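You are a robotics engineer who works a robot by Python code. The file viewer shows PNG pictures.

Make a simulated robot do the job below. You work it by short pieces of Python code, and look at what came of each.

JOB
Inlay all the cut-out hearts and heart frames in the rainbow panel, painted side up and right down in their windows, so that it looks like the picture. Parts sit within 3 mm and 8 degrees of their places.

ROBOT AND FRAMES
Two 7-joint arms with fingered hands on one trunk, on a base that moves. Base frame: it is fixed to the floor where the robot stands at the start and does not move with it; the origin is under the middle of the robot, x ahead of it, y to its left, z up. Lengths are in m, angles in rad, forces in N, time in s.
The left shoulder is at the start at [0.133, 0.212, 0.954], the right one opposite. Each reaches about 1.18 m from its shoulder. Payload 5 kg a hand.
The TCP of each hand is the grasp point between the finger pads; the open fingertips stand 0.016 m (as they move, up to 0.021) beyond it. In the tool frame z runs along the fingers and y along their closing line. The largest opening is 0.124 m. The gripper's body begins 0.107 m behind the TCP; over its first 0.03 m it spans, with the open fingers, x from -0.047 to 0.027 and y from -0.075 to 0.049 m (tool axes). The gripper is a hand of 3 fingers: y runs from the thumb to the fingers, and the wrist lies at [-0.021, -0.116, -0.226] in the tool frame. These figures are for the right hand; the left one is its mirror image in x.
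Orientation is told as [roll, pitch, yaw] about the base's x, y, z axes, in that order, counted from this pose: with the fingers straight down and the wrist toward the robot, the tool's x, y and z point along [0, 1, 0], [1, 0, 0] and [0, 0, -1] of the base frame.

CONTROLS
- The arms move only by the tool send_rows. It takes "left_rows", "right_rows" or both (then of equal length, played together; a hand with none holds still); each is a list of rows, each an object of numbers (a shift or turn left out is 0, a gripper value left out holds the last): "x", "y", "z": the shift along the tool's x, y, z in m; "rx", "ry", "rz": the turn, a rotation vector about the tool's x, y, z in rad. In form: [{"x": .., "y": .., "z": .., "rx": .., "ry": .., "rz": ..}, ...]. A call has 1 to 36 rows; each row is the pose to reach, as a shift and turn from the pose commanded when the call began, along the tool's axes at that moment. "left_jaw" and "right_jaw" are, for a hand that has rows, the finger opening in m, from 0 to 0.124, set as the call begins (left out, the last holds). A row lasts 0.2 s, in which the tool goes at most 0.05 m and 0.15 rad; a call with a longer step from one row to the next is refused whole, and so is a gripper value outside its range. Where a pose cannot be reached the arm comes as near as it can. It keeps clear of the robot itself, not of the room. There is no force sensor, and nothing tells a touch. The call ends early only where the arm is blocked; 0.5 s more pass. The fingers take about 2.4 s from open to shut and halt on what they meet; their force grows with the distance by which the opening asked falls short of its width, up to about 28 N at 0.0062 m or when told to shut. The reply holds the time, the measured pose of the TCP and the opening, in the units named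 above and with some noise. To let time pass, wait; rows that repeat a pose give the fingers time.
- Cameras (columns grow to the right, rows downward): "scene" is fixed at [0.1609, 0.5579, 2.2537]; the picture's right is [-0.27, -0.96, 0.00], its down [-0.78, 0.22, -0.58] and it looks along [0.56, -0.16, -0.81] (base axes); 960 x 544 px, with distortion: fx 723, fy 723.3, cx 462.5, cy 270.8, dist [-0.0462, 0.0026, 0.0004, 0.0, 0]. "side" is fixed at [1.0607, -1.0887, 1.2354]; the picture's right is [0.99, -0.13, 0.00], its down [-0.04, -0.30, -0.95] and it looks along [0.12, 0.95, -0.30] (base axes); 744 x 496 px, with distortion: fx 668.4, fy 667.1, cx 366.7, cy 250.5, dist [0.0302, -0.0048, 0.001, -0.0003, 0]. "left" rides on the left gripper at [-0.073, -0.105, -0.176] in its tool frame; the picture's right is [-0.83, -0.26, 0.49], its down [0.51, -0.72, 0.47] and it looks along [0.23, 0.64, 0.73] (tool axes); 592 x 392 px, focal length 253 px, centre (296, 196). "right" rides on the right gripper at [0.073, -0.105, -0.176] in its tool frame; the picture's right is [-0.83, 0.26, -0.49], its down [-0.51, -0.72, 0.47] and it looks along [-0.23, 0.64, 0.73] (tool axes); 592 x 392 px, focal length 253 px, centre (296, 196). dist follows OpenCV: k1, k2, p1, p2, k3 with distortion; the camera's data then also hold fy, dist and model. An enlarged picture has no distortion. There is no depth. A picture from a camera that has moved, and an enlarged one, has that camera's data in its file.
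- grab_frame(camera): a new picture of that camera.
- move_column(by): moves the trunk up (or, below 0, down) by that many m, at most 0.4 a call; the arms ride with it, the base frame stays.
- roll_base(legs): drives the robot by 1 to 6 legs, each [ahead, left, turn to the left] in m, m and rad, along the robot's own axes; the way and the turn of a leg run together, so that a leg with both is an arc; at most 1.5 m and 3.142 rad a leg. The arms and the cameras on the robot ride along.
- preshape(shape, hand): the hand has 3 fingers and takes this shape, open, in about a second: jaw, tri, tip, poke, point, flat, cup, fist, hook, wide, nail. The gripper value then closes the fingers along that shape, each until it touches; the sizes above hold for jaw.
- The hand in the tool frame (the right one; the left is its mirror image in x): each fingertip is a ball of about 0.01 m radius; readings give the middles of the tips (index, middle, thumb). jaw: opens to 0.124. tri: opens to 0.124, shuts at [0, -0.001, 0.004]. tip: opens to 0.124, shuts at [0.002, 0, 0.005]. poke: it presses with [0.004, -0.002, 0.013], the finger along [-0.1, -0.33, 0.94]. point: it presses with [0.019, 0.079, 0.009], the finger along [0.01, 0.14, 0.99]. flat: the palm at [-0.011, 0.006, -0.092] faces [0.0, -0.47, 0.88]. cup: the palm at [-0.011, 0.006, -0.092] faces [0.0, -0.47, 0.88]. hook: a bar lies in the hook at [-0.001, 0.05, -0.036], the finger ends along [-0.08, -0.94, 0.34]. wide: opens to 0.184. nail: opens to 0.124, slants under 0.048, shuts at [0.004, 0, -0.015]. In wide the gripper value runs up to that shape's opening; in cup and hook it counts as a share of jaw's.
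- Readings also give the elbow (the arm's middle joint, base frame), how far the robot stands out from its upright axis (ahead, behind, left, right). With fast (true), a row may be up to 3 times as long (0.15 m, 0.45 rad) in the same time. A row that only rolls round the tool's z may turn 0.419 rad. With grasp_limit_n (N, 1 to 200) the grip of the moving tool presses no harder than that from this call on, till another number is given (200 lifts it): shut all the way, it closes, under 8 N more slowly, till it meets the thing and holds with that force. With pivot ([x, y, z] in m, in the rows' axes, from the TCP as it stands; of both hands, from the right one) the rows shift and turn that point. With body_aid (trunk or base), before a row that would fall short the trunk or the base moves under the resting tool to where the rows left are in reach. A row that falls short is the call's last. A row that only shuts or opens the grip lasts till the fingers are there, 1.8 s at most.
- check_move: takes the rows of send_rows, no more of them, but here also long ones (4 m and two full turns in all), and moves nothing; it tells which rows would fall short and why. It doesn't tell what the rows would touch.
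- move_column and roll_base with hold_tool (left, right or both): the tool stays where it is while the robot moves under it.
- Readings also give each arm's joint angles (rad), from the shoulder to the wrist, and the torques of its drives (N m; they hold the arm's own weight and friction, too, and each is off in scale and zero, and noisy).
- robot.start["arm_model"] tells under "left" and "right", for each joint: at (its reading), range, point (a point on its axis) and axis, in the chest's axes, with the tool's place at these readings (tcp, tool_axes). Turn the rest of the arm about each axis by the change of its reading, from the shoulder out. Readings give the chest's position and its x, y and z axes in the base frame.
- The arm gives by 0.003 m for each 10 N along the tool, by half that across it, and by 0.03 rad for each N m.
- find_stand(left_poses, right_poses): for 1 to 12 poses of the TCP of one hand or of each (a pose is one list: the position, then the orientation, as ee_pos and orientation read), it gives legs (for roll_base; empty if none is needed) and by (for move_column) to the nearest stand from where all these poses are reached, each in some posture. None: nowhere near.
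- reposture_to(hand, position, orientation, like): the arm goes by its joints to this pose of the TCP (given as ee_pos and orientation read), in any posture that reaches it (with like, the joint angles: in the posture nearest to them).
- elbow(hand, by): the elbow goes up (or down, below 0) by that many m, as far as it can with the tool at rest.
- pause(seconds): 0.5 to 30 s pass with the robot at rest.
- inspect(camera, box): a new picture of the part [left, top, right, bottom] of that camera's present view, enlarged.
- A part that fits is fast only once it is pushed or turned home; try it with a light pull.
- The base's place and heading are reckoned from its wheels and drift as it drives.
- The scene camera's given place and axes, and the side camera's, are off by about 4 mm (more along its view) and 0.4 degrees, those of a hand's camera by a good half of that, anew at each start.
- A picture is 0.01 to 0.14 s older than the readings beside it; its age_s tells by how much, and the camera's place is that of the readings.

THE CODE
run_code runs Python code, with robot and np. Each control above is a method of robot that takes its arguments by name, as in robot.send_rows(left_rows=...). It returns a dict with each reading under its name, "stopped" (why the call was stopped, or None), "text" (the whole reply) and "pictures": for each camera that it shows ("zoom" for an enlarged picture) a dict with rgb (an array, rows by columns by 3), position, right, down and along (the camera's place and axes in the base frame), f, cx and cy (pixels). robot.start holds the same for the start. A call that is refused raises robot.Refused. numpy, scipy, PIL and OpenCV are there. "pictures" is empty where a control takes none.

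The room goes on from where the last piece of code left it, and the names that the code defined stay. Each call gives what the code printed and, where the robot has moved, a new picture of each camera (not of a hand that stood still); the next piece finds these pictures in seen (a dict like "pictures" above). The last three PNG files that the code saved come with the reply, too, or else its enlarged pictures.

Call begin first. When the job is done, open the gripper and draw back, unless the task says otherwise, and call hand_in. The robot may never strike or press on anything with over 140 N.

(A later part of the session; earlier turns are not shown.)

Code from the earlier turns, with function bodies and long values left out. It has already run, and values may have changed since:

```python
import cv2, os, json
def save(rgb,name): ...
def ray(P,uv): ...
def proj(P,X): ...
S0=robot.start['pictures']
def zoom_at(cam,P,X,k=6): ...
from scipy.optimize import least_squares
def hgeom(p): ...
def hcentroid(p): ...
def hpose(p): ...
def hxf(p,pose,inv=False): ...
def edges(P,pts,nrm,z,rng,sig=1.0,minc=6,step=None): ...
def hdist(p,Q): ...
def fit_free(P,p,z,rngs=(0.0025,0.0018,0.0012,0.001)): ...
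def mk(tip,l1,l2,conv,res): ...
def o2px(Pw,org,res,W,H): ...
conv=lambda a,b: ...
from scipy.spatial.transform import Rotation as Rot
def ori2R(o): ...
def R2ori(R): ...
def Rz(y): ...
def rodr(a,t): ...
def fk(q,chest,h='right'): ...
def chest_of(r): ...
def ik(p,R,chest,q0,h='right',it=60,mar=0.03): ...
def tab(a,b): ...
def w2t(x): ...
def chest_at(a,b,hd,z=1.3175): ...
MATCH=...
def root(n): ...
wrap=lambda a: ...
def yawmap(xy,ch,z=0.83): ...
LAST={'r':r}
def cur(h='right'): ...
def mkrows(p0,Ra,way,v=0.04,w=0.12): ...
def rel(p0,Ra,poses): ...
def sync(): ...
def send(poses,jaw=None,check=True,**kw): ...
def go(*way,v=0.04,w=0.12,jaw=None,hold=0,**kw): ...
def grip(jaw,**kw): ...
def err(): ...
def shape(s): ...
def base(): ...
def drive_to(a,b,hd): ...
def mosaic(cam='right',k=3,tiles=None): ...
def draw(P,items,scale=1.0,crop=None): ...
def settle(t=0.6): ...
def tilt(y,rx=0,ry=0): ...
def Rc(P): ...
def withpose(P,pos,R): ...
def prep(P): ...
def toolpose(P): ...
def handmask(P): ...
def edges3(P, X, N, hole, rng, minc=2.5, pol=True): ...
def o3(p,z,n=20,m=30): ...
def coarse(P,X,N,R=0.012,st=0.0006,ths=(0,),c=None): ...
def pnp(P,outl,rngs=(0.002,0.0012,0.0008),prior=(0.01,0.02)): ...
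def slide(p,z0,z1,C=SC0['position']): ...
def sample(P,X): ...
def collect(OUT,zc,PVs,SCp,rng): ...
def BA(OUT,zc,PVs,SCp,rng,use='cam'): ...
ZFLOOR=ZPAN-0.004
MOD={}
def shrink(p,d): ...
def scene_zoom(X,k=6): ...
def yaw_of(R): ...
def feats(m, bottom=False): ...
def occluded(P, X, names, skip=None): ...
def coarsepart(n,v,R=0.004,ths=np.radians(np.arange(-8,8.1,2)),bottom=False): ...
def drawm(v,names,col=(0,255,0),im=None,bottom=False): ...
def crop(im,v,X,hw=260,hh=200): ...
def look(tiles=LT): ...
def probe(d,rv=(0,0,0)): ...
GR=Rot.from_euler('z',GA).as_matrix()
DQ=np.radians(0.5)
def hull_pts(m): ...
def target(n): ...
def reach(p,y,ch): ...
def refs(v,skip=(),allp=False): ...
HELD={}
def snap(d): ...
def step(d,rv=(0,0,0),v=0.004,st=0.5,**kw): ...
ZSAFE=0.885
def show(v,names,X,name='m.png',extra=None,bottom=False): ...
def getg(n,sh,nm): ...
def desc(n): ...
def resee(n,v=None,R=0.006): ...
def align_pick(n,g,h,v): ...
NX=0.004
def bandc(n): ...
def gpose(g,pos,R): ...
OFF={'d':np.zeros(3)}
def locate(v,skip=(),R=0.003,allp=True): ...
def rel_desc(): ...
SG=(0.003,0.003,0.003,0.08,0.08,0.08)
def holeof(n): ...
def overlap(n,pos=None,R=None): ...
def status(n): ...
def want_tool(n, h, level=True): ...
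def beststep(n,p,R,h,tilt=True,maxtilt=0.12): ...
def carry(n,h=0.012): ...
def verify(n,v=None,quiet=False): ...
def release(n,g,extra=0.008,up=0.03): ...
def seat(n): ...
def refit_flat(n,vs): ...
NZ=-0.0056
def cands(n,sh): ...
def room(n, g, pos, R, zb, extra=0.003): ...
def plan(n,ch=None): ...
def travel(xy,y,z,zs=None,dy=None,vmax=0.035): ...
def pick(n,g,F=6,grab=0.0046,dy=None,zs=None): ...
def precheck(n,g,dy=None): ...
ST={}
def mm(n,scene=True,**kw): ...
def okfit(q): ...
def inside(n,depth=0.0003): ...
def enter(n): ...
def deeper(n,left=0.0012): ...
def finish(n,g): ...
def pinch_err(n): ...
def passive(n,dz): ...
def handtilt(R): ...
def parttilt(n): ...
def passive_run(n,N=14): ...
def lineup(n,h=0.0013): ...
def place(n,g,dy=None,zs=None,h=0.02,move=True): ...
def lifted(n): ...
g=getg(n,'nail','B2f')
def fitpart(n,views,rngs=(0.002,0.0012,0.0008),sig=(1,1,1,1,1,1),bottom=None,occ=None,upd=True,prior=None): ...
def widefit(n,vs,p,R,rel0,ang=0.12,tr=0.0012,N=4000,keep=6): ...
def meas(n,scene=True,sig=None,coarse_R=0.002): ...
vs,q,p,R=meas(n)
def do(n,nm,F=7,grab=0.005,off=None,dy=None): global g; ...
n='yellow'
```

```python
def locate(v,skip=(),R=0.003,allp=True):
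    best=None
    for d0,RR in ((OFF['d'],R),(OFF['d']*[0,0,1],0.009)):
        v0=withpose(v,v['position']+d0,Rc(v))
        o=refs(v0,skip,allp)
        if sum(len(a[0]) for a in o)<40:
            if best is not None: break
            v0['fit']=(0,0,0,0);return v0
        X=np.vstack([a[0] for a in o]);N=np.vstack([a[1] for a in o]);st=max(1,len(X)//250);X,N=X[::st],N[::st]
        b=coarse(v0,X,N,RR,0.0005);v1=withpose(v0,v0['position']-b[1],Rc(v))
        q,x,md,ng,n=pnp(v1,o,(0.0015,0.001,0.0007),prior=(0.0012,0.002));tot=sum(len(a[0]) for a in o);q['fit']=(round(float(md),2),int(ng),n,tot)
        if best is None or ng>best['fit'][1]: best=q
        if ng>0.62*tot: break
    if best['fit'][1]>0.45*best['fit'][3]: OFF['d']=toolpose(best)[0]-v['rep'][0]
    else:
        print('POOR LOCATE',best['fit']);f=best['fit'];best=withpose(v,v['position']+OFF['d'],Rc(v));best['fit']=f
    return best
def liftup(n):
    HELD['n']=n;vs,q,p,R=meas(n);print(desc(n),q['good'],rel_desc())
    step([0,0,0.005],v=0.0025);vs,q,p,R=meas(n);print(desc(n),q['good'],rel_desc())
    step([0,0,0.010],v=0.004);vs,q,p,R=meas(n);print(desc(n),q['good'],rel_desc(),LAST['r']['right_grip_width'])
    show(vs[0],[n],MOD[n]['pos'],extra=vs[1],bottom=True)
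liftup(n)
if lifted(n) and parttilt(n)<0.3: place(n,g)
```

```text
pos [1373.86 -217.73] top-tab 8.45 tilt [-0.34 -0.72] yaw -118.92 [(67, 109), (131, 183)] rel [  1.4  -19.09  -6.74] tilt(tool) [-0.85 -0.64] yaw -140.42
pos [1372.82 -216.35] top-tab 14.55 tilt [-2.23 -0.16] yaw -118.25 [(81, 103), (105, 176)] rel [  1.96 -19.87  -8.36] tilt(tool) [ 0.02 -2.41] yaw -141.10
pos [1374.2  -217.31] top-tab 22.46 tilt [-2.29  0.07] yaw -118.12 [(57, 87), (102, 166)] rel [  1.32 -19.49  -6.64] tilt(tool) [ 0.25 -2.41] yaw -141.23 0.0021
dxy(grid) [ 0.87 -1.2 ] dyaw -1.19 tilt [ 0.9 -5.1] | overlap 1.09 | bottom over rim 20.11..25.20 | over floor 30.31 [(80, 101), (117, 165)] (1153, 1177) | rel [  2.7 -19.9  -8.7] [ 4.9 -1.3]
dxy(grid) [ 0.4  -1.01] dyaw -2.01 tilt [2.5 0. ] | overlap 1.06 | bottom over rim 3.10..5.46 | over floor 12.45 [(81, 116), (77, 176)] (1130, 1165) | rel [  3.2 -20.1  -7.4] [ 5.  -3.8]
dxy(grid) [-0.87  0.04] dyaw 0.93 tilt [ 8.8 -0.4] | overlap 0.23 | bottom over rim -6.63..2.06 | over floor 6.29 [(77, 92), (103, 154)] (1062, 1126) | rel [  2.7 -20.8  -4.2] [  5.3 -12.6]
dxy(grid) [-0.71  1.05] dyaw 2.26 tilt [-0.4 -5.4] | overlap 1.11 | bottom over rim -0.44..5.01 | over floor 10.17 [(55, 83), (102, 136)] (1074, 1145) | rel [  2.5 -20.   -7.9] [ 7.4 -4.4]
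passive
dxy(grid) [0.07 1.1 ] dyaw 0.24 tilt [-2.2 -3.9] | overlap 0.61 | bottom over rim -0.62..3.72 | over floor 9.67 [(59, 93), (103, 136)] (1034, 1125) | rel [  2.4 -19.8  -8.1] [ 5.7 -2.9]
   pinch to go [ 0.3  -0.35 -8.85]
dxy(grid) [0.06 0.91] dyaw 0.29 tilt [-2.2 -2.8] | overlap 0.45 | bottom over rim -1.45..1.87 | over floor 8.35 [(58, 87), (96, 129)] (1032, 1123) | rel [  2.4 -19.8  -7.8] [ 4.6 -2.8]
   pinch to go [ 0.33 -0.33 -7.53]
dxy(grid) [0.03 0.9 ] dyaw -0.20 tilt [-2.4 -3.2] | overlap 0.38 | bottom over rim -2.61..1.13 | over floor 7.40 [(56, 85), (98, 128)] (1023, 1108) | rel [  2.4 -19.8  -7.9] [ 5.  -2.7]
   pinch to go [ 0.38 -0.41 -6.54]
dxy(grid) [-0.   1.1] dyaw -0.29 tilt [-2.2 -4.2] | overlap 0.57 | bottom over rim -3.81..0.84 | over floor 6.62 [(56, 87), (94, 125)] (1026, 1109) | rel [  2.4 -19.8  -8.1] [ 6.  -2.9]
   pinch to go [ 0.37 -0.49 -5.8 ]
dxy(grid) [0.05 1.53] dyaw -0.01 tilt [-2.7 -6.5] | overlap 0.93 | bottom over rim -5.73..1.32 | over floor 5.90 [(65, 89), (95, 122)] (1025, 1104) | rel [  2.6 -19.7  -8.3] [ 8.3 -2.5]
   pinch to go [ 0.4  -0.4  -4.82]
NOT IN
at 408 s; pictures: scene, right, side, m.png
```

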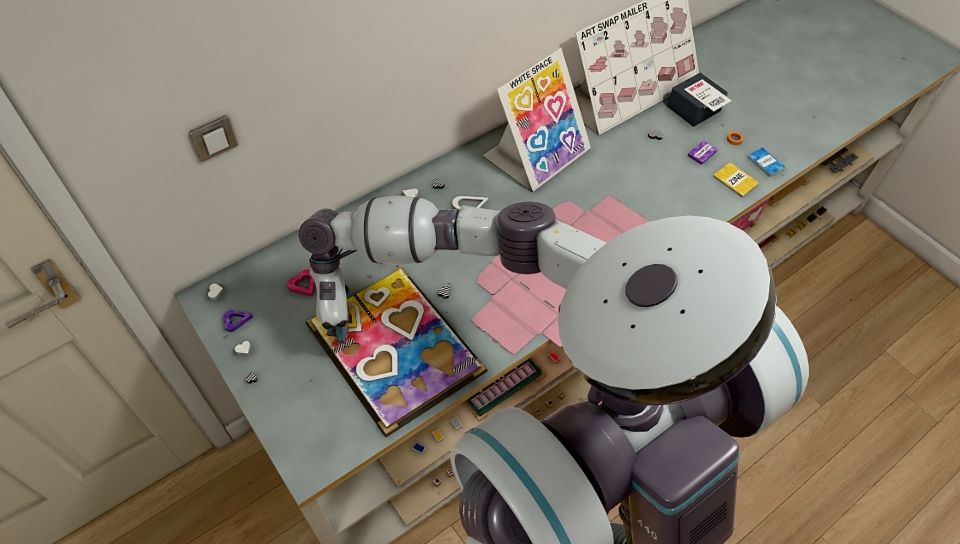

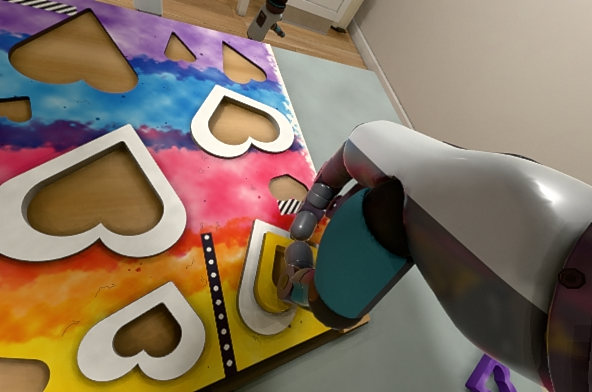

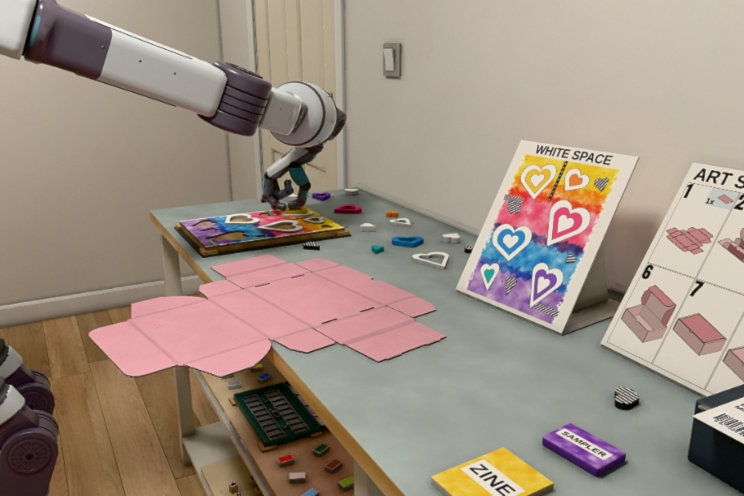

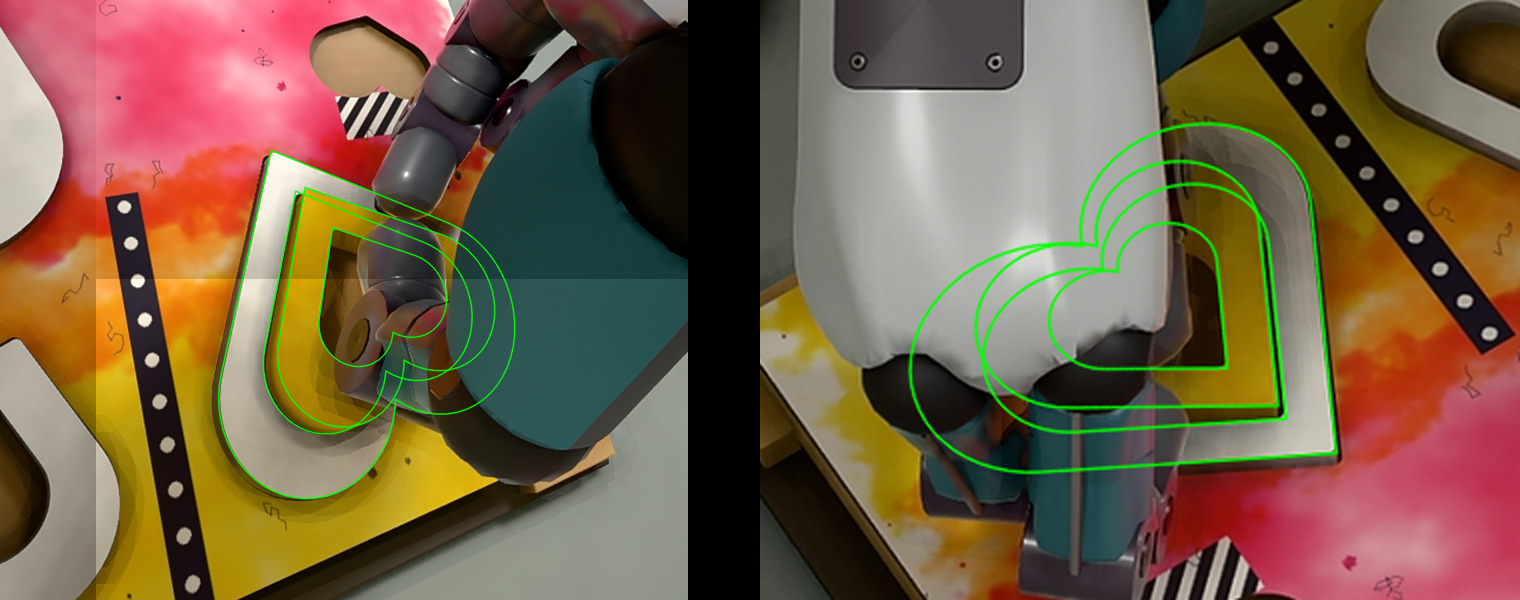

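```python
SD0=S0['side']
def gam(im,g=0.7): return np.clip(255*(im/255.)**g,0,255).astype(np.uint8)
sv=prep(zoom_at('side',SD0,np.r_[tab(0.2,0.36),0.82],4))
o=refs(withpose(sv,sv['position'],Rc(sv))|{'position':sv['position']},allp=False) if False else None
def refs_far(v,names):
    o=[];occ=[k for k in MOD if not MOD[k]['win']]
    for k in names:
        m=MOD[k]
        for X,N,h,b in feats(m):
            Xw,Nw=X@m['R'].T+m['pos'],N@m['R'].T;kk=~occluded(v,Xw,occ,k)&sample(v,Xw)[1]
            if kk.sum()>3:o.append((Xw[kk],Nw[kk],h))
    return o
names=[k for k,m in MOD.items() if k!=n and not k.startswith('st')]
o=refs_far(sv,names);X=np.vstack([a[0] for a in o]);N=np.vstack([a[1] for a in o])
# coarse search in the picture plane
best=(-1,)
for du in np.arange(-0.02,0.0201,0.0005):
    for dv in np.arange(-0.02,0.0201,0.0005):
        d=du*sv['right']+dv*sv['down'];a,o1,_=sample(sv,X[::4]+d+0.0012*N[::4]);b,o2,_=sample(sv,X[::4]+d-0.0012*N[::4]);s=np.sqrt(np.linalg.norm(a-b,axis=1)).mean()
        if s>best[0]:best=(s,d)
print(best)
sv1=withpose(sv,sv['position']-best[1],Rc(sv));q,x,md,ng,nn=pnp(sv1,o,(0.003,0.002,0.0015,0.001),prior=(0.02,0.02));print(x,md,ng,nn)
SDP=(q['position'],Rot.from_matrix(Rc(q)).as_matrix())
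def side_zoom(X,k=6): return prep(withpose(zoom_at('side',SD0,X,k),*SDP))
def hand_zoom(v,X,k=6):
    c=proj(v,X)[0]/v['k'];bw,bh=592/k,392/k
    z=robot.inspect(camera='right',box=[int(c[0]-bw/2),int(c[1]-bh/2),int(c[0]+bw/2),int(c[1]+bh/2)])['pictures']['zoom']
    z=withpose(z,v['position'],Rc(v));z['cx']-=0.0004*z['f'];z['cy']-=0.0005*z['f'];return prep(z)
def raw(n,v,name='raw.png',lines=False):
    X=MOD[n]['pos'];ims=[]
    for z,hw,hh,sc in ((hand_zoom(v,X,4),296,196,1.5),(scene_zoom(X),148,98,3),(side_zoom(X),148,98,3)):
        im=drawm(z,[n],bottom=True) if lines else z['rgb']
        ims.append(cv2.resize(gam(crop(im,z,X,hw,hh)),(888,588),interpolation=cv2.INTER_CUBIC))
    ims.append(cv2.resize(crop(drawm(z,[n,MATCH[n]],bottom=True),z,X,148,98),(888,588),interpolation=cv2.INTER_CUBIC))
    save(np.vstack([np.hstack(ims[:2]),np.hstack(ims[2:])]),name)
save(drawm(q,names),'s.png');raw(n,ST['vs'][0])
```

```text
(np.float32(7.866724), array([ 0.0037, -0.0024, -0.0062]))
[ 0.0074  0.0052 -0.0059  0.0028  0.0041  0.0034] 0.06619678188802686 1893 1916
at 408 s; pictures: s.png, raw.png
```

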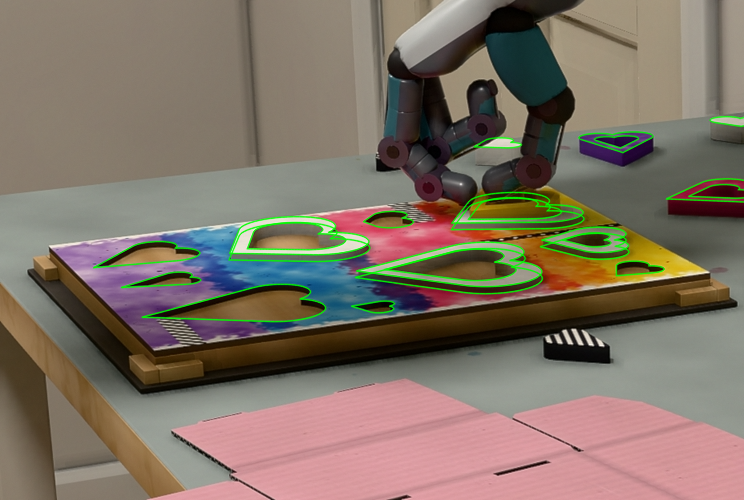

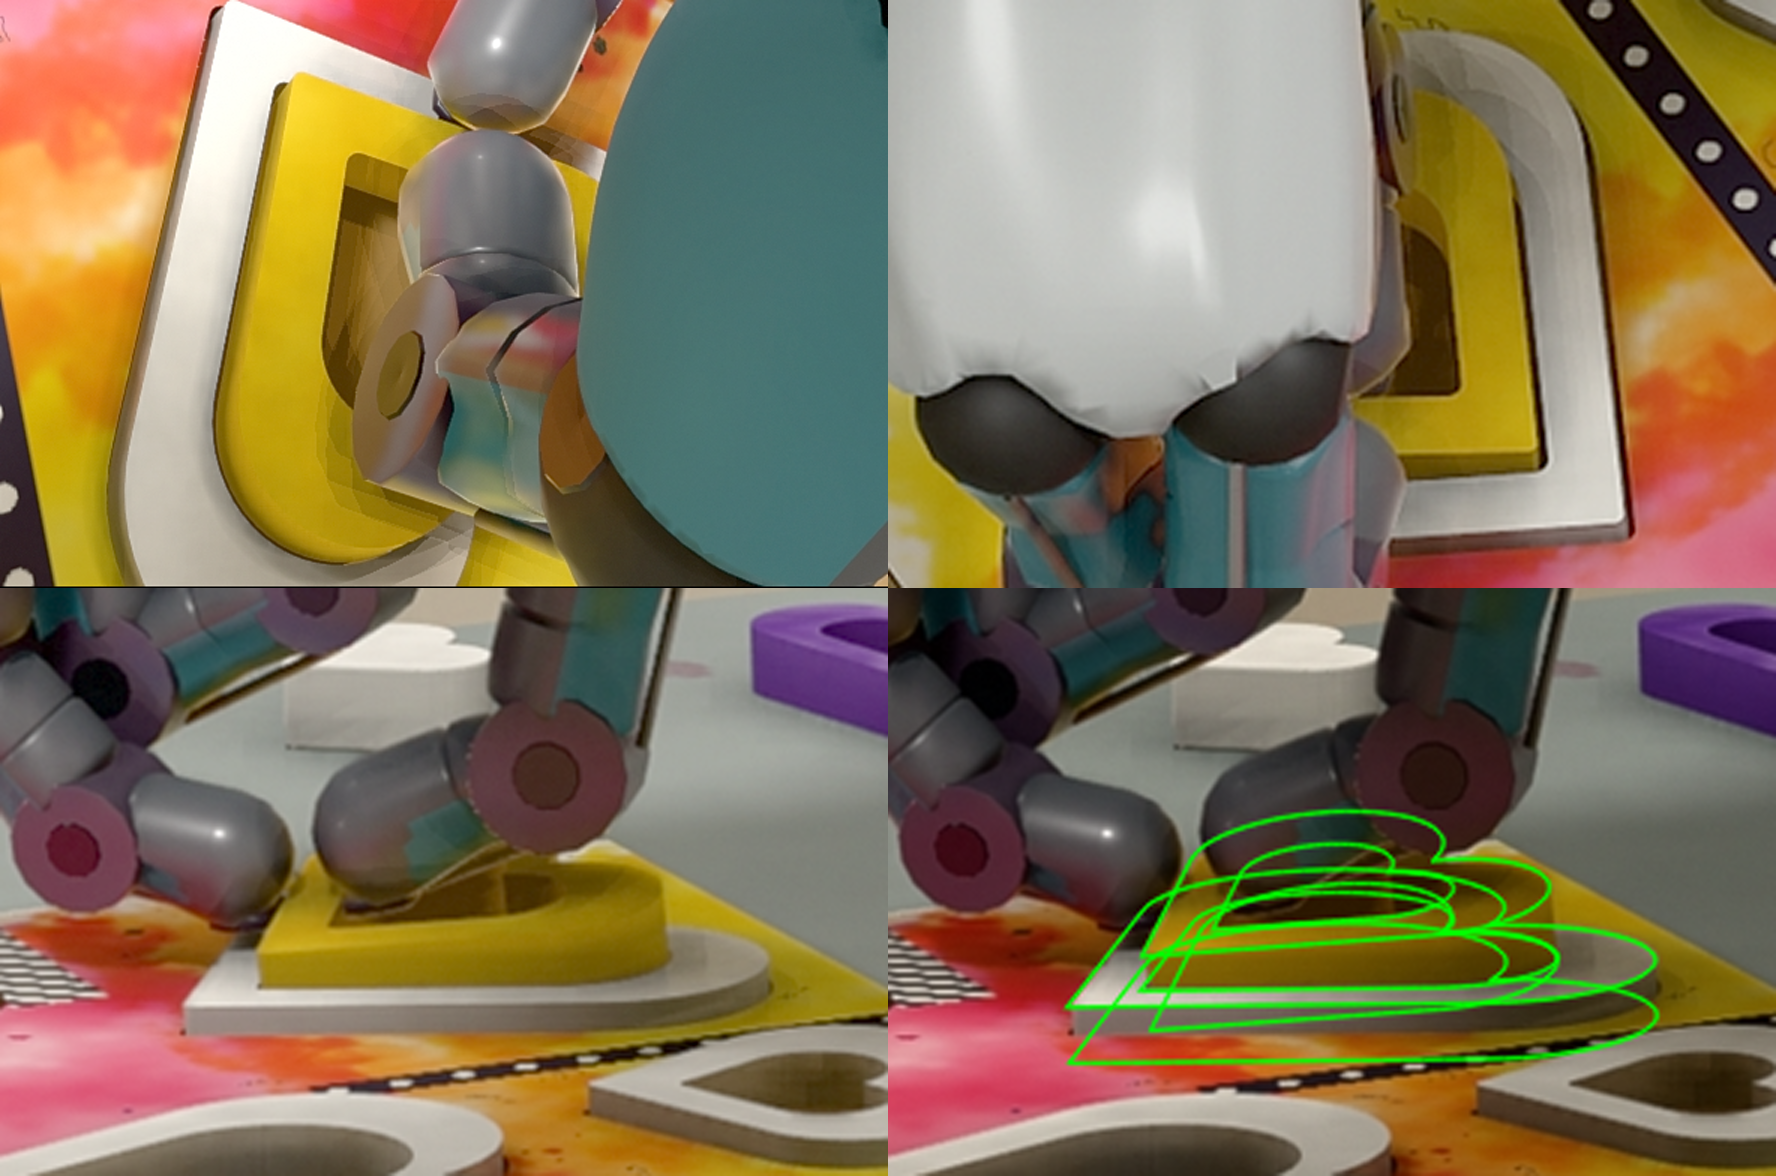

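```python
def fitpart(n,views,rngs=(0.002,0.0012,0.0008),sig=(1,1,1,1,1,1),bottom=None,occ=None,upd=True,prior=None):
    m=MOD[n];bottom=(n.startswith('st') or n==HELD.get('n')) if bottom is None else bottom
    p0,Ra=(m['pos'].copy(),m['R'].copy()) if prior is None else prior
    x=np.r_[m['pos']-p0,Rot.from_matrix(m['R']@Ra.T).as_rotvec()];F=feats(m,bottom);sig=np.array(sig,float)
    occ=[k for k in MOD if not MOD[k]['win']] if occ is None else occ
    par=MOD[MATCH[n]] if n in MATCH else None
    rim=par['pos'][2] if par is not None and np.linalg.norm(par['pos'][:2]-m['pos'][:2])<0.02 else -1
    def pose(x): return p0+x[:3],Rot.from_rotvec(x[3:]).as_matrix()@Ra
    for rng in rngs:
        p,R=pose(x);L=[];NN=[];D=[];C=[];W=[];VI=[];GG=[]
        for vi,v in enumerate(views):
            for X,N,h,b in F:
                Xw,Nw=X@R.T+p,N@R.T
                dv=v['position']-Xw;dv/=np.linalg.norm(dv,axis=1,keepdims=True);fc=(dv*Nw).sum(1)
                # search direction: the outline's normal as this camera sees it
                T=np.cross(R[:,2],Nw);Ns=np.cross(T,dv);Ns/=np.linalg.norm(Ns,axis=1,keepdims=True);Ns*=np.sign((Ns*Nw).sum(1))[:,None]
                off,ok,uv,ppm,g=edgesV(v,Xw,Ns,T,rng)
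                if b: ok&=(fc>0.15)&(Xw[:,2]>rim+0.002)
                else:
                    wall=(fc<0) if h else (fc>0)
                    hh=np.minimum(m['th'],np.maximum(Xw[:,2]-rim,0)) if (rim>0 and not h) else m['th']
                    ok&=~(wall&(abs(fc)*hh<0.0009))
                ok&=~occluded(v,Xw,occ,n)
                if ok.any(): L.append(X[ok]);NN.append(N[ok]);D.append(ray(v,uv[ok]));C.append(np.tile(v['position'],(ok.sum(),1)));W.append((ppm*(Ns*Nw).sum(1))[ok]*(0.7 if b else 1));VI.append(np.full(ok.sum(),vi));GG.append(np.minimum(1,g[ok]/7))
        if not L: return None
        L,NN,D,C,W,VI,GG=[np.concatenate(a) for a in (L,NN,D,C,W,VI,GG)]
        def res(x):
            p,R=pose(x);Cl=(C-p)@R;Dl=D@R;t=(L[:,2]-Cl[:,2])/Dl[:,2]
            return ((Cl+Dl*t[:,None]-L)*NN).sum(1)*1000*W
        def f(x):
            e=res(x);return np.r_[GG*np.sign(e)*0.4*np.sqrt(np.log1p((e/0.4)**2)),0.6*x/sig]
        s=least_squares(f,x,x_scale=[1e-3]*3+[0.02]*3);x=s.x
    r=res(x);p,R=pose(x)
    if upd: m['pos'],m['R']=p,R
    cov=np.linalg.inv(s.jac.T@s.jac)*0.36
    return dict(pos=p,R=R,x=x,good=[(int((GG*(abs(r)<0.5))[VI==i].sum()),int(GG[VI==i].sum())) for i in range(len(views))],sd=np.sqrt(np.diag(cov))*1000,dbg=(C,D,L,r,VI,GG))
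def edgesV(P,X,N,T,rng,minc=1.8):
    prep(P);s=np.linspace(-rng,rng,41)
    I,ok,uv=sample(P,X[:,None]+s[None,:,None]*N[:,None]);okk=ok.all(1)
    ppm=np.linalg.norm(uv[:,-1]-uv[:,0],axis=1)/(2*rng*1000)
    # smooth a little along the outline
    I=(2*I+sample(P,X[:,None]+s[None,:,None]*N[:,None]+0.0003*T[:,None])[0]+sample(P,X[:,None]+s[None,:,None]*N[:,None]-0.0003*T[:,None])[0])/4
    I=cv2.GaussianBlur(I,(5,1),1.0,borderType=cv2.BORDER_REPLICATE)
    G=np.linalg.norm(np.gradient(I,axis=1),axis=2)/np.maximum(ppm*(s[1]-s[0])*1000,1e-6)[:,None]
    k=(G*np.exp(-0.5*(s/(rng*0.6))**2))[:,1:-1].argmax(1)+1;i=np.arange(len(X))
    for _ in range(10):
        k=np.clip(k,1,39);k=k+np.where(G[i,k+1]>G[i,k],1,np.where(G[i,k-1]>G[i,k],-1,0))
    okk&=(k>0)&(k<40);g=G[i,k]
    A=G>0.6*g[:,None];idx=np.arange(41)[None]
    lo=np.where(~A&(idx<k[:,None]),idx,-1).max(1);hi=np.where(~A&(idx>k[:,None]),idx,41).min(1)
    ww=np.where((idx>lo[:,None])&(idx<hi[:,None]),G-0.55*g[:,None],0)
    off=(ww*s).sum(1)/np.maximum(ww.sum(1),1e-9);okk&=g>minc
    return off,okk,proj(P,X+off[:,None]*N),ppm,g
def fingermask(z,p,R):
    # hide the hand in a fixed camera's picture
    m=np.zeros(z['rgb'].shape[:2],np.uint8);tips=np.array(LAST['r']['right_fingertips']);nail=LAST['r']['right_shape']=='nail'
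    def cap(*cs):
        pts=[]
        for c,r in cs:
            X=p+R@np.array(c);u=proj(z,X)[0];rr=r*z['f']/((X-z['position'])@z['along']);pts.append(u+rr*np.c_[np.cos(np.linspace(0,6.28,20)),np.sin(np.linspace(0,6.28,20))])
        cv2.fillConvexPoly(m,cv2.convexHull(np.vstack(pts).astype(np.int32)),1)
    t=tips[2];k=t+([0,-0.027,-0.007] if nail else [0,-0.012,-0.024]);k2=k+[0,0,-0.04]
    cap((t,0.0115),(k,0.015));cap((k,0.014),(k2,0.017));cap((k2,0.02),([-0.005,-0.045,-0.13],0.026))
    t=tips[0];k=t+([0,0.022,-0.009] if nail else [0,0.012,-0.02]);k2=np.array([0.004,max(0.052,k[1]+0.008),-0.05])
    cap((t,0.0105),(k,0.013));cap((k,0.012),(k2,0.014));cap((k2,0.014),([0.002,0.035,-0.095],0.014))
    if nail:
        cap((tips[1],0.011),([-0.013,0.008,-0.034],0.013),([-0.018,0.045,-0.032],0.013),([-0.02,0.04,-0.095],0.014))
    cap(([0.005,0.03,-0.1],0.018),([-0.022,0.03,-0.1],0.018),([-0.015,-0.07,-0.17],0.035));cap(([-0.021,-0.116,-0.226],0.06),([-0.015,-0.07,-0.17],0.035))
    z['mask']=m>0;return z
def views3(n,v):
    p,R=toolpose(v);X=MOD[n]['pos'];return [v,fingermask(scene_zoom(X),p,R),fingermask(side_zoom(X),p,R)]
def meas(n,scene=True,sig=None,coarse_R=0.002,wide=False):
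    v=locate(look());p,R=toolpose(v);m=MOD[n]
    if 'rel' in HELD: m['pos']=p+R@HELD['rel'][0];m['R']=R@HELD['rel'][1]
    rel0=(R.T@(m['pos']-p),R.T@m['R']);vs=views3(n,v)
    q=fitpart(n,vs,(0.0014,0.001,0.0007),SG)
    thr=0.55 if n.startswith('st') else 0.75;tot=lambda q:sum(a for a,b in q['good'])
    if wide or q is None or q['good'][0][0]<thr*q['good'][0][1] or tot(q)<0.8*thr*sum(b for a,b in q['good']):
        q2=widefit(n,vs,p,R,rel0,keep=4)
        if q is None or tot(q2)>=tot(q): q=q2
        m['pos'],m['R']=q['pos'],q['R']
    HELD['rel']=(R.T@(m['pos']-p),R.T@m['R'])
    return vs,q,p,R
def dbg(n,vs,q,name='m.png'):
    C,D,L,r,VI,GG=q['dbg'];X=MOD[n]['pos'];ims=[]
    for i,v in enumerate(vs):
        hw,hh,sc=(150,150,2) if MOD[n]['hole'] is not None else (100,100,3)
        if i==0 and MOD[n]['hole'] is not None: hw,hh,sc=200,200,1.5
        im=gam(v['rgb']);
        if 'mask' in v: im=np.where(v['mask'][...,None],(im*0.75).astype(np.uint8),im)
        c=np.clip(proj(v,X)[0].astype(int),0,[im.shape[1],im.shape[0]]);im=cv2.resize(crop(im,v,X,hw,hh),None,fx=sc,fy=sc,interpolation=cv2.INTER_CUBIC);k=VI==i
        if k.any():
            uv=(proj(v,C[k]+D[k])-c+[hw,hh]+0.5)*sc-0.5
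            for (a,b),e in zip(uv,r[k]): cv2.circle(im,(int(round(a)),int(round(b))),1,(0,255,0) if abs(e)<0.5 else (255,0,0),-1)
        ims.append(im)
    save(np.hstack(ims),name)
vs,q,p,R=mm(n,wide=True);print(q['sd'])
step(GR@np.array([0,-0.001,0]));vs,q,p,R=mm(n,wide=True);print(q['sd'],GR.T@pinch_err(n)*1000);dbg(n,vs,q)
```

```text
dxy(grid) [0.11 1.38] dyaw -0.02 tilt [-2.8 -5.8] | overlap 0.79 | bottom over rim -5.54..0.85 | over floor 5.79 [(62, 85), (48, 48), (77, 82)] (1026, 1116) | rel [  2.6 -19.8  -8.2] [ 7.6 -2.3]
[0.0352 0.0268 0.0907 5.4935 2.1877 2.2461]
dxy(grid) [0.1  0.22] dyaw 0.28 tilt [-2.9 -4.5] | overlap -0.25 | bottom over rim -5.06..0.15 | over floor 5.71 [(60, 81), (46, 47), (69, 74)] (1017, 1104) | rel [  2.5 -19.7  -8.2] [ 6.4 -2.2]
[0.0388 0.028  0.0919 5.9082 2.1697 2.329 ] [ 0.3846  0.6514 -4.6201]
at 409 s; pictures: scene, side, m.png
```

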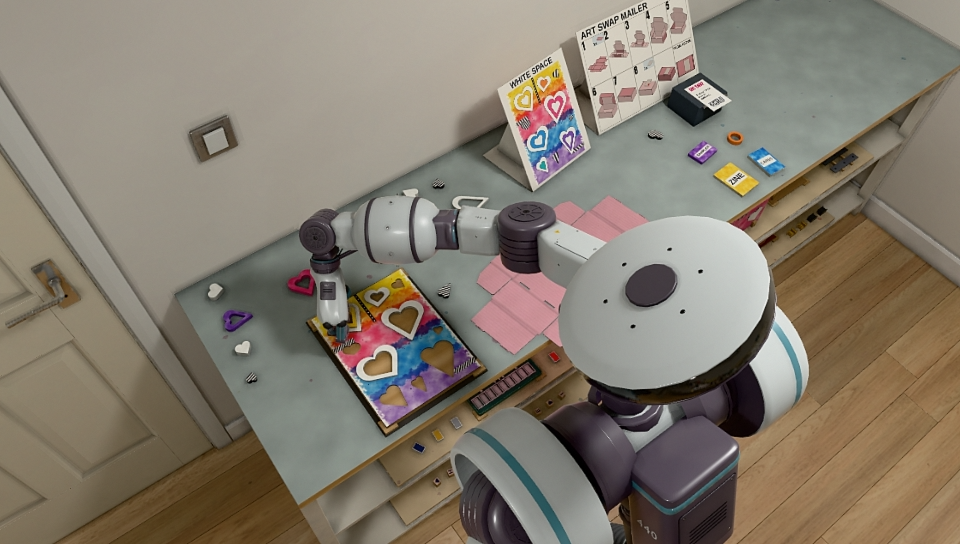

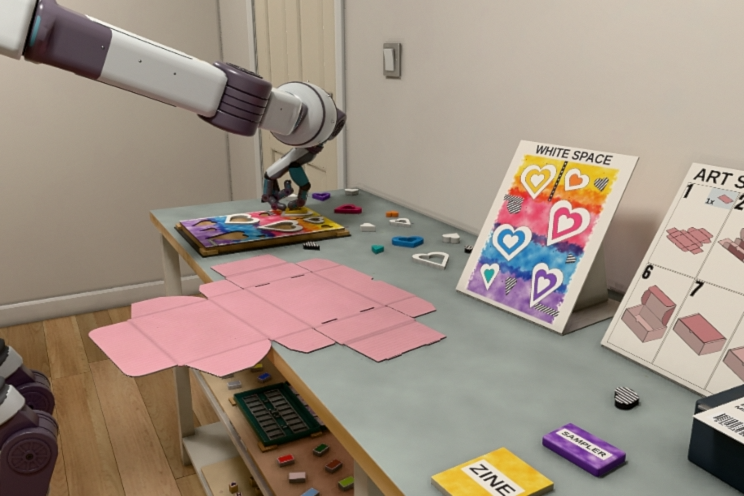

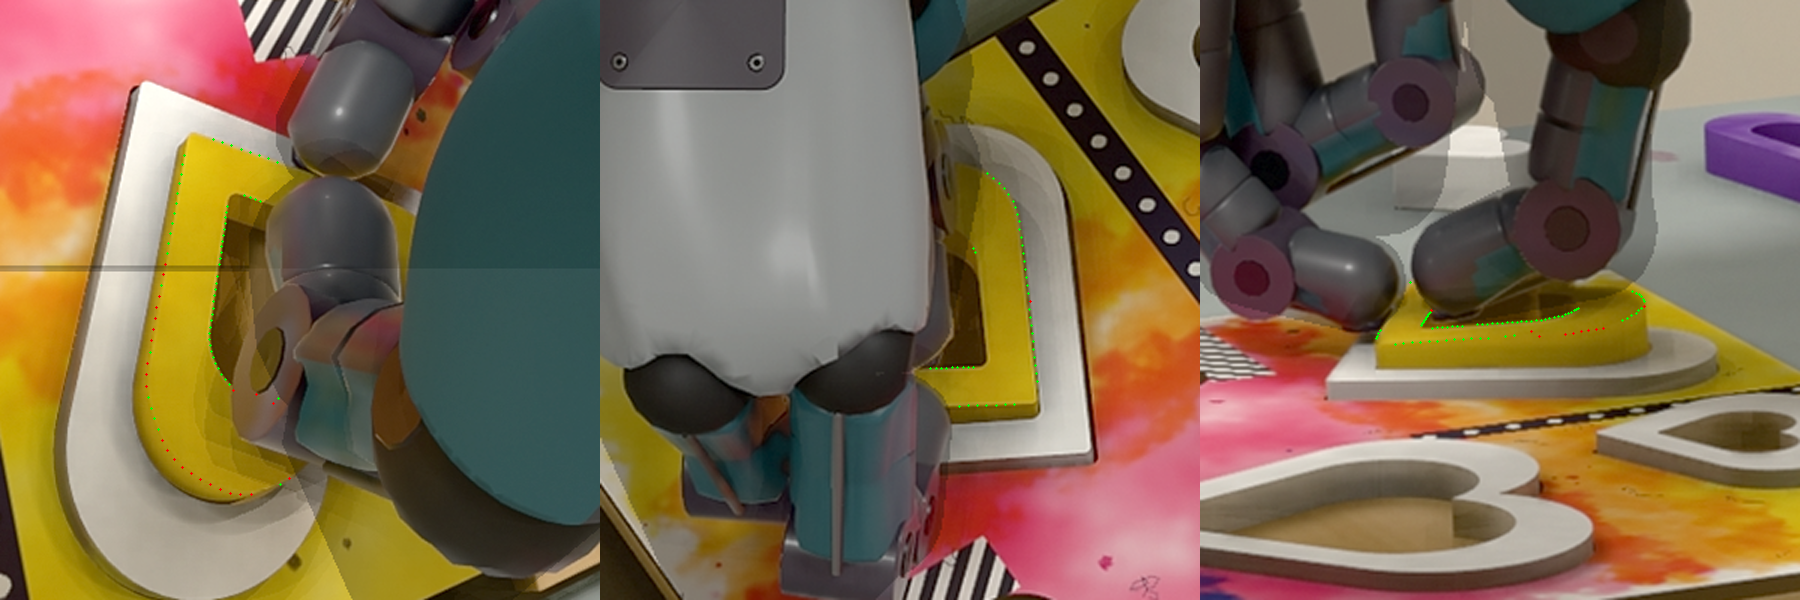

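```python
def verify(n,v=None,quiet=False):
    m=MOD[n];v=locate(look(),skip=[n]) if v is None else v
    vs=views3(n,v);best=None;tp,tR=target(n)
    for (pp,RR) in ((tp,tR),(m['pos'].copy(),m['R'].copy())):
        m['pos'],m['R']=pp.copy(),RR.copy();q=fitpart(n,vs,(0.0014,0.001,0.0007),(0.003,0.003,0.004,0.1,0.1,0.08))
        if q is None: continue
        sc=sum(a for a,b in q['good'])
        if best is None or sc>best[0]:best=(sc,q)
    q=best[1];m['pos'],m['R']=q['pos'],q['R'];print(n,status(n),q['good'],q['sd'].round(2),v['fit']);return vs,q
def finish(n,g,deep=True):
    if deep: deeper(n)
    release(n,g,0.003,up=0.035);vs,q=verify(n);m=MOD[n];hs=overlap(n)[1];b=(m['pos']-m['R'][:,2]*m['th'])[2]-ZFLOOR
    ok=abs(b)<0.0008 and np.ptp(hs)<0.0012;dbg(n,vs,q)
    if ok: refit_flat(n,vs);print('SEATED',status(n))
    else: print('NOT SEATED?')
    return ok
step([0,0,-0.001],v=0.001);mm(n)
step([0,0,-0.001],v=0.001);vs,q,p,R=mm(n)
if inside(n): finish(n,g,False)
else: dbg(n,vs,q)
```

```text
dxy(grid) [0.07 0.22] dyaw 0.27 tilt [-2.9 -4.3] | overlap -0.27 | bottom over rim -6.33..-1.32 | over floor 4.35 [(68, 83), (61, 71), (74, 80)] (1013, 1085) | rel [  2.5 -19.7  -8.2] [ 6.2 -2.2]
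dxy(grid) [0.59 0.93] dyaw 0.54 tilt [-3.8 -4.6] | overlap 0.64 | bottom over rim -7.67..-2.08 | over floor 3.38 [(57, 72), (40, 45), (72, 81)] (998, 1087) | rel [  1.8 -20.1  -8.2] [ 6.5 -1.3]
yellow dxy(grid) [-0.02  0.63] dyaw 1.00 tilt [-0.2  0.1] | overlap 0.40 | bottom over rim -8.20..-7.99 | over floor -0.10 [(67, 76), (65, 69), (192, 194)] [0.03 0.03 0.02 1.3  1.58 2.43] (0.13, 1110, 1175, 1202)
SEATED dxy(grid) [-0.04  0.61] dyaw 1.01 tilt [-0.  0.] | overlap 0.38 | bottom over rim -8.01..-8.01 | over floor -0.01
at 416 s; pictures: scene, right, side, m.png
```

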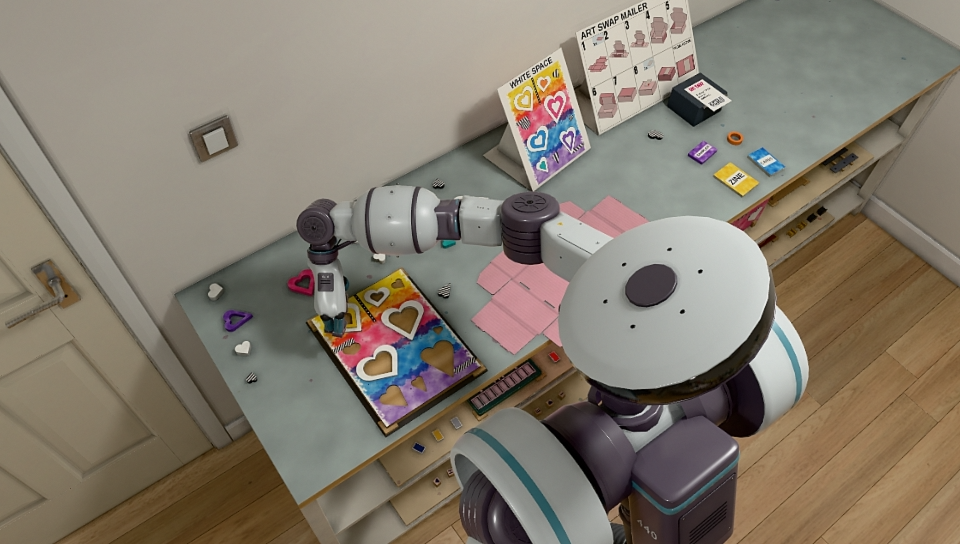

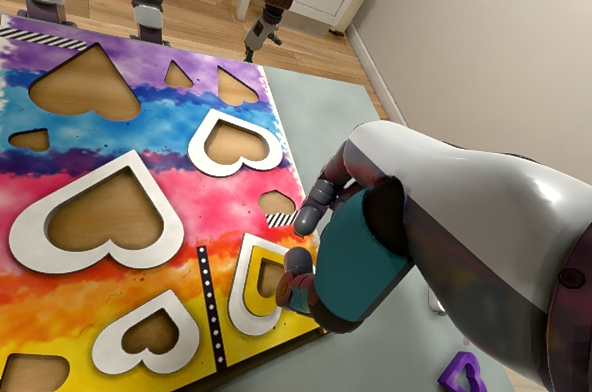

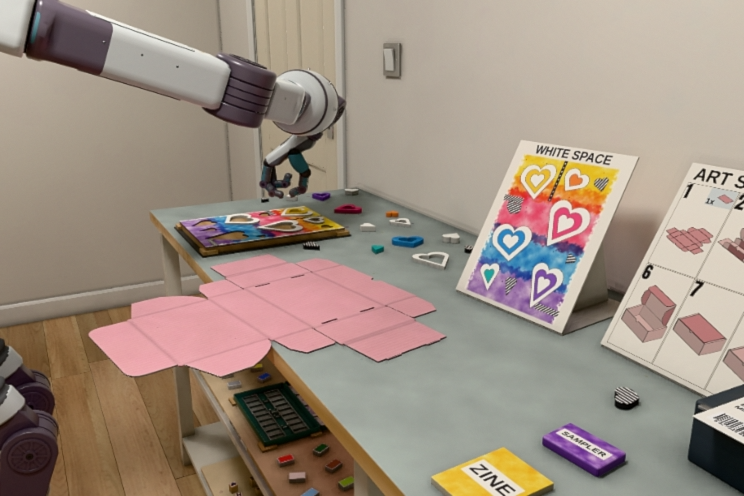

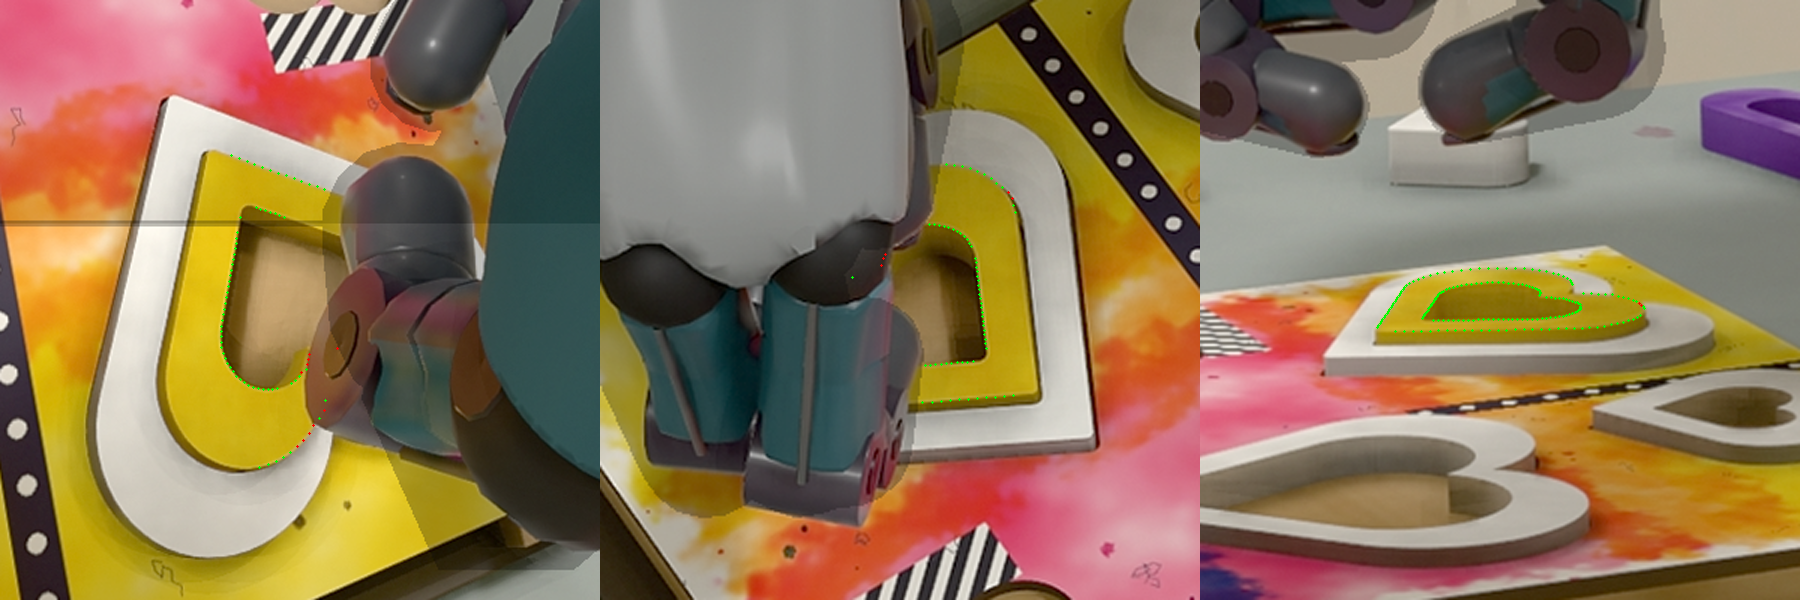

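```python
def okfit(q):
    a=sum(x for x,y in q['good']);b=sum(y for x,y in q['good']);return a>=35 and a>(0.45 if HELD.get('n','').startswith('st') else 0.62)*b
def nailh(n):
    par,_=holeof(n);p,R=ST['p'],ST['R'];w=LAST['r']['right_grip_width']/2+0.006
    return min((p+R@np.array([NX,s*w,NZ]))[2] for s in (-1,1))-par['pos'][2]
def choose(n,p,R,tilt,cap=7.0):
    m=MOD[n];pw,Rw=want_tool(n,0.0);tp,tR=target(n);k=np.zeros(3)
    if tilt:
        lv=Rz(R2ori(Rw)[2]);rv=Rot.from_matrix(Rw@lv.T).as_rotvec();a=np.linalg.norm(rv)
        if a>np.radians(cap): Rw=Rot.from_rotvec(rv/a*np.radians(cap)).as_matrix()@lv
        k[:2]=np.round(GR.T@Rot.from_matrix(Rw@R.T).as_rotvec()/DQ)[:2]
        if abs(k[:2]).max()<2: k[:2]=0
    kz0=wrap(yaw_of(tR)-yaw_of(Rot.from_rotvec(GR@k*DQ).as_matrix()@m['R']))/DQ;b=m['pos']-m['R'][:,2]*m['th'];best=None
    for kz in sorted({np.floor(kz0),np.ceil(kz0)}|({0.0} if abs(kz0)<3 else set())):
        k[2]=kz;dR=Rot.from_rotvec(GR@k*DQ).as_matrix();d0=GR.T@(tp-(p+dR@(b-p)))*1000
        for dx in {np.floor(d0[0]),np.ceil(d0[0])}:
            for dy in {np.floor(d0[1]),np.ceil(d0[1])}:
                d=GR@np.array([dx,dy,0])/1000;o,hs=overlap(n,p+dR@(m['pos']-p)+d,dR@m['R'])
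                c=o.max()+(0.00007 if (dx or dy) else 0)+(0.00003 if kz else 0)
                if best is None or c<best[0]: best=(c,o.max(),d,GR@k*DQ,hs)
    return best[1:]
def insert(n,first=True):
    if first: mm(n)
    lat=0;wig=0;stuck=0
    for it in range(26):
        if not okfit(ST['q']):
            mm(n,wide=True)
            if not okfit(ST['q']): print('bad fit');return False
        if inside(n,0.0006): return True
        hs=overlap(n)[1];p,R=ST['p'],ST['R'];o,d,rv,hs2=choose(n,p,R,hs.min()>0.0004)
        moving=np.linalg.norm(d)>1e-5 or np.linalg.norm(rv)>1e-5
        if hs2.min()>0.0022:
            d[2]=-np.floor((hs2.min()-(0.004 if hs2.min()>0.008 else 0.0009))*1000)/1000;step(d,rv);mm(n);continue
        if moving and lat<2:
            if np.linalg.norm(rv[:2])>1e-5 and hs2.min()<0.0003: d[2]=0.001
            step(d,rv);lat+=1;stuck=0;mm(n);continue
        if stuck>=2 or nailh(n)<0.0012:
            if wig>=3: return False
            m=MOD[n];e=(GR.T@(m['pos']-m['R'][:,2]*m['th']-target(n)[0]))[:2];s=-np.sign(e)
            ww=[(s[0],s[1]),(s[0],0),(0,s[1])][wig];wig+=1;dd=GR@np.array([ww[0],ww[1],0])/1000
            print('wiggle',ww);step(dd,st=0);step(-dd);mm(n);lat=2;continue
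        step([0,0,-0.001],v=0.001);mm(n);lat=1;h2=overlap(n)[1]
        stuck=stuck+1 if (hs.max()-h2.max()<0.0003 and abs(h2.max())<0.0015) else 0
    return False
def deeper(n,left=0.0012):
    m=MOD[n];b=overlap(n)[1].min()+holeof(n)[0]['pos'][2]-ZFLOOR
    k=int(np.floor(min(nailh(n)-left,b+0.0004)*1000))
    if k>0: step([0,0,-k/1000],v=0.001);mm(n)
def refit(k,v=None,quiet=False):
    m=MOD[k];p,R=(toolpose(v) if v is not None else cur());vs=[fingermask(scene_zoom(m['pos']),p,R),fingermask(side_zoom(m['pos']),p,R)]+([v] if v is not None else [])
    q=fitpart(k,vs,(0.001,0.0007),(0.001,0.001,1e-5,1e-5,1e-5,0.02),upd=False)
    a=sum(x for x,y in q['good'])
    if a>60 and a>0.6*sum(y for x,y in q['good']): m['pos'],m['R']=q['pos'],q['R']
    if not quiet: print('refit',k,q['good'],(q['x']*1000).round(2)[[0,1,5]])
def place(n,g,dy=None,zs=None,h=0.02,move=True):
    if move:
        pw,Rw=want_tool(n,h,False);OFF['d']=OFF.get('pan',np.zeros(3)).copy()
        travel(pw[:2]-OFF['d'][:2],R2ori(Rw)[2],pw[2]-OFF['d'][2],zs=max(zs or ZSAFE-0.02,pw[2]),dy=dy,vmax=0.025)
    mm(n)
    if not MOD[MATCH[n]]['win']: refit(MATCH[n],ST['vs'][0])
    ok=insert(n,False);OFF['pan']=OFF['d'].copy()
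    if ok: return finish(n,g)
    print('NOT IN');dbg(n,ST['vs'],ST['q']);return False
def pick(n,g,F=6,grab=0.0046,dy=None,zs=None):
    m=MOD[n];HELD.clear();c,y=gpose(g,m['pos'],m['R']);zt=m['pos'][2]
    grip(min(g['width']+(0.008 if g['name'][0]=='B' else 0.005),0.049))
    travel(c,y,zt+0.014,zs=zs or ZSAFE-0.02,dy=dy)
    v=locate(look());p,R=toolpose(v)
    q=fitpart(n,[v],(0.0015,0.001,0.0007),(0.001,0.001,1e-5,1e-5,1e-5,0.02));c,y=gpose(g,m['pos'],m['R'])
    print('seen',v['fit'],q and (q['good'],(q['x']*1000).round(2)),(OFF['d']*1000).round(1))
    step(np.r_[c,zt+NZ+0.004]-p,Rot.from_matrix(Rz(y)@R.T).as_rotvec());v=locate(look());p,R=toolpose(v)
    if np.linalg.norm(c-p[:2])>0.0008: step(np.r_[c,p[2]]-p,st=0)
    d,_=step([0,0,zt-grab+NZ-p[2]],v=0.003);print('grab depth %.1f'%((zt-(p[2]+d[2]-NZ))*1000))
    r=grip(0.0,grasp_limit_n=F);r=settle(1.0);print('grip',r['right_grip_width'],'of',round(g['width'],4))
    liftup(n)
def liftup(n):
    HELD['n']=n;vs,q,p,R=meas(n);print(desc(n),q['good'],rel_desc())
    step([0,0,0.005],v=0.0025);vs,q,p,R=meas(n);print(desc(n),q['good'],rel_desc())
    step([0,0,0.010],v=0.004);vs,q,p,R=meas(n);print(desc(n),q['good'],rel_desc(),LAST['r']['right_grip_width'])
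    dbg(n,vs,q,'pick.png')
n='pink';do(n,'B1t')
```

```text
pink B1t OK
seen (0.14, 688, 752, 763) ([(74, 74)], array([-0.01,  0.  ,  0.  ,  0.  , -0.  ,  0.72])) [-1.6 -0.7  0.1]
grab depth 4.5
grip 0.003 of 0.0093
pos [1230.85  664.43] top-tab 10.77 tilt [-0.08  0.  ] yaw 26.61 [(71, 71), (139, 140), (104, 106)] rel [ 6.93 20.62 -9.89] tilt(tool) [ 0.06 -0.03] yaw 135.89
pos [1230.42  664.42] top-tab 14.69 tilt [-2.08  1.27] yaw 27.26 [(74, 74), (141, 143), (95, 105)] rel [ 7.26 20.48 -9.5 ] tilt(tool) [2.33 0.57] yaw 135.25
pos [1229.78  664.89] top-tab 25.00 tilt [-2.23  1.32] yaw 27.31 [(74, 74), (134, 137), (102, 107)] rel [ 7.24 20.56 -9.41] tilt(tool) [2.47 0.57] yaw 135.19 0.0027
dxy(grid) [ 2.07 -0.93] dyaw -2.07 tilt [-4.8  1.2] | overlap 2.45 | bottom over rim 17.12..23.13 | over floor 28.06 [(84, 93), (125, 132), (80, 91)] (1214, 1276) | rel [ 6.8 20.8 -9.4] [ 4.8 -0.9]
refit Fd [(86, 86), (182, 185), (58, 58)] [0.03 0.01 0.58]
dxy(grid) [0.62 0.71] dyaw -0.57 tilt [-0.4  0.2] | overlap 0.54 | bottom over rim 3.35..3.86 | over floor 11.58 [(81, 94), (133, 140), (73, 82)] (1166, 1234) | rel [ 6.9 20.8 -9.4] [ 5.1 -0.8]
dxy(grid) [ 0.22 -0.38] dyaw 0.49 tilt [0. 0.] | overlap -0.05 | bottom over rim 1.58..1.61 | over floor 9.60 [(75, 84), (90, 98), (44, 53)] (1162, 1236) | rel [ 6.8 20.7 -9.4] [ 4.7 -0.9]
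dxy(grid) [ 0.15 -0.37] dyaw 0.52 tilt [0. 0.] | overlap -0.02 | bottom over rim 0.54..0.57 | over floor 8.57 [(74, 84), (94, 99), (46, 53)] (1153, 1223) | rel [ 6.8 20.7 -9.4] [ 4.7 -0.9]
dxy(grid) [ 0.26 -0.25] dyaw 0.59 tilt [-0.4  0.2] | overlap -0.07 | bottom over rim -0.89..-0.38 | over floor 7.35 [(70, 84), (88, 99), (46, 55)] (1153, 1223) | rel [ 6.8 20.8 -9.3] [ 5.1 -0.9]
dxy(grid) [ 0.12 -0.35] dyaw 0.56 tilt [-0.   0.1] | overlap -0.01 | bottom over rim -1.57..-1.46 | over floor 6.49 [(69, 84), (86, 97), (44, 50)] (1170, 1237) | rel [ 6.9 20.7 -9.5] [ 4.8 -0.9]
dxy(grid) [ 0.17 -0.24] dyaw 0.60 tilt [-0.4  0.2] | overlap -0.12 | bottom over rim -5.34..-4.80 | over floor 2.92 [(71, 84), (90, 98), (44, 54)] (1154, 1220) | rel [ 6.8 20.9 -9.2] [ 5.2 -0.9]
pink dxy(grid) [ 0.4  -0.56] dyaw 0.20 tilt [-0.1  0.1] | overlap 0.20 | bottom over rim -8.18..-8.01 | over floor -0.10 [(88, 102), (136, 138), (187, 191)] [0.03 0.02 0.02 0.95 1.13 1.47] (0.12, 1156, 1268, 1296)
SEATED dxy(grid) [ 0.34 -0.58] dyaw 0.22 tilt [-0.  0.] | overlap 0.19 | bottom over rim -8.02..-8.02 | over floor -0.01
at 453 s; pictures: scene, right, side, pick.png, m.png
```

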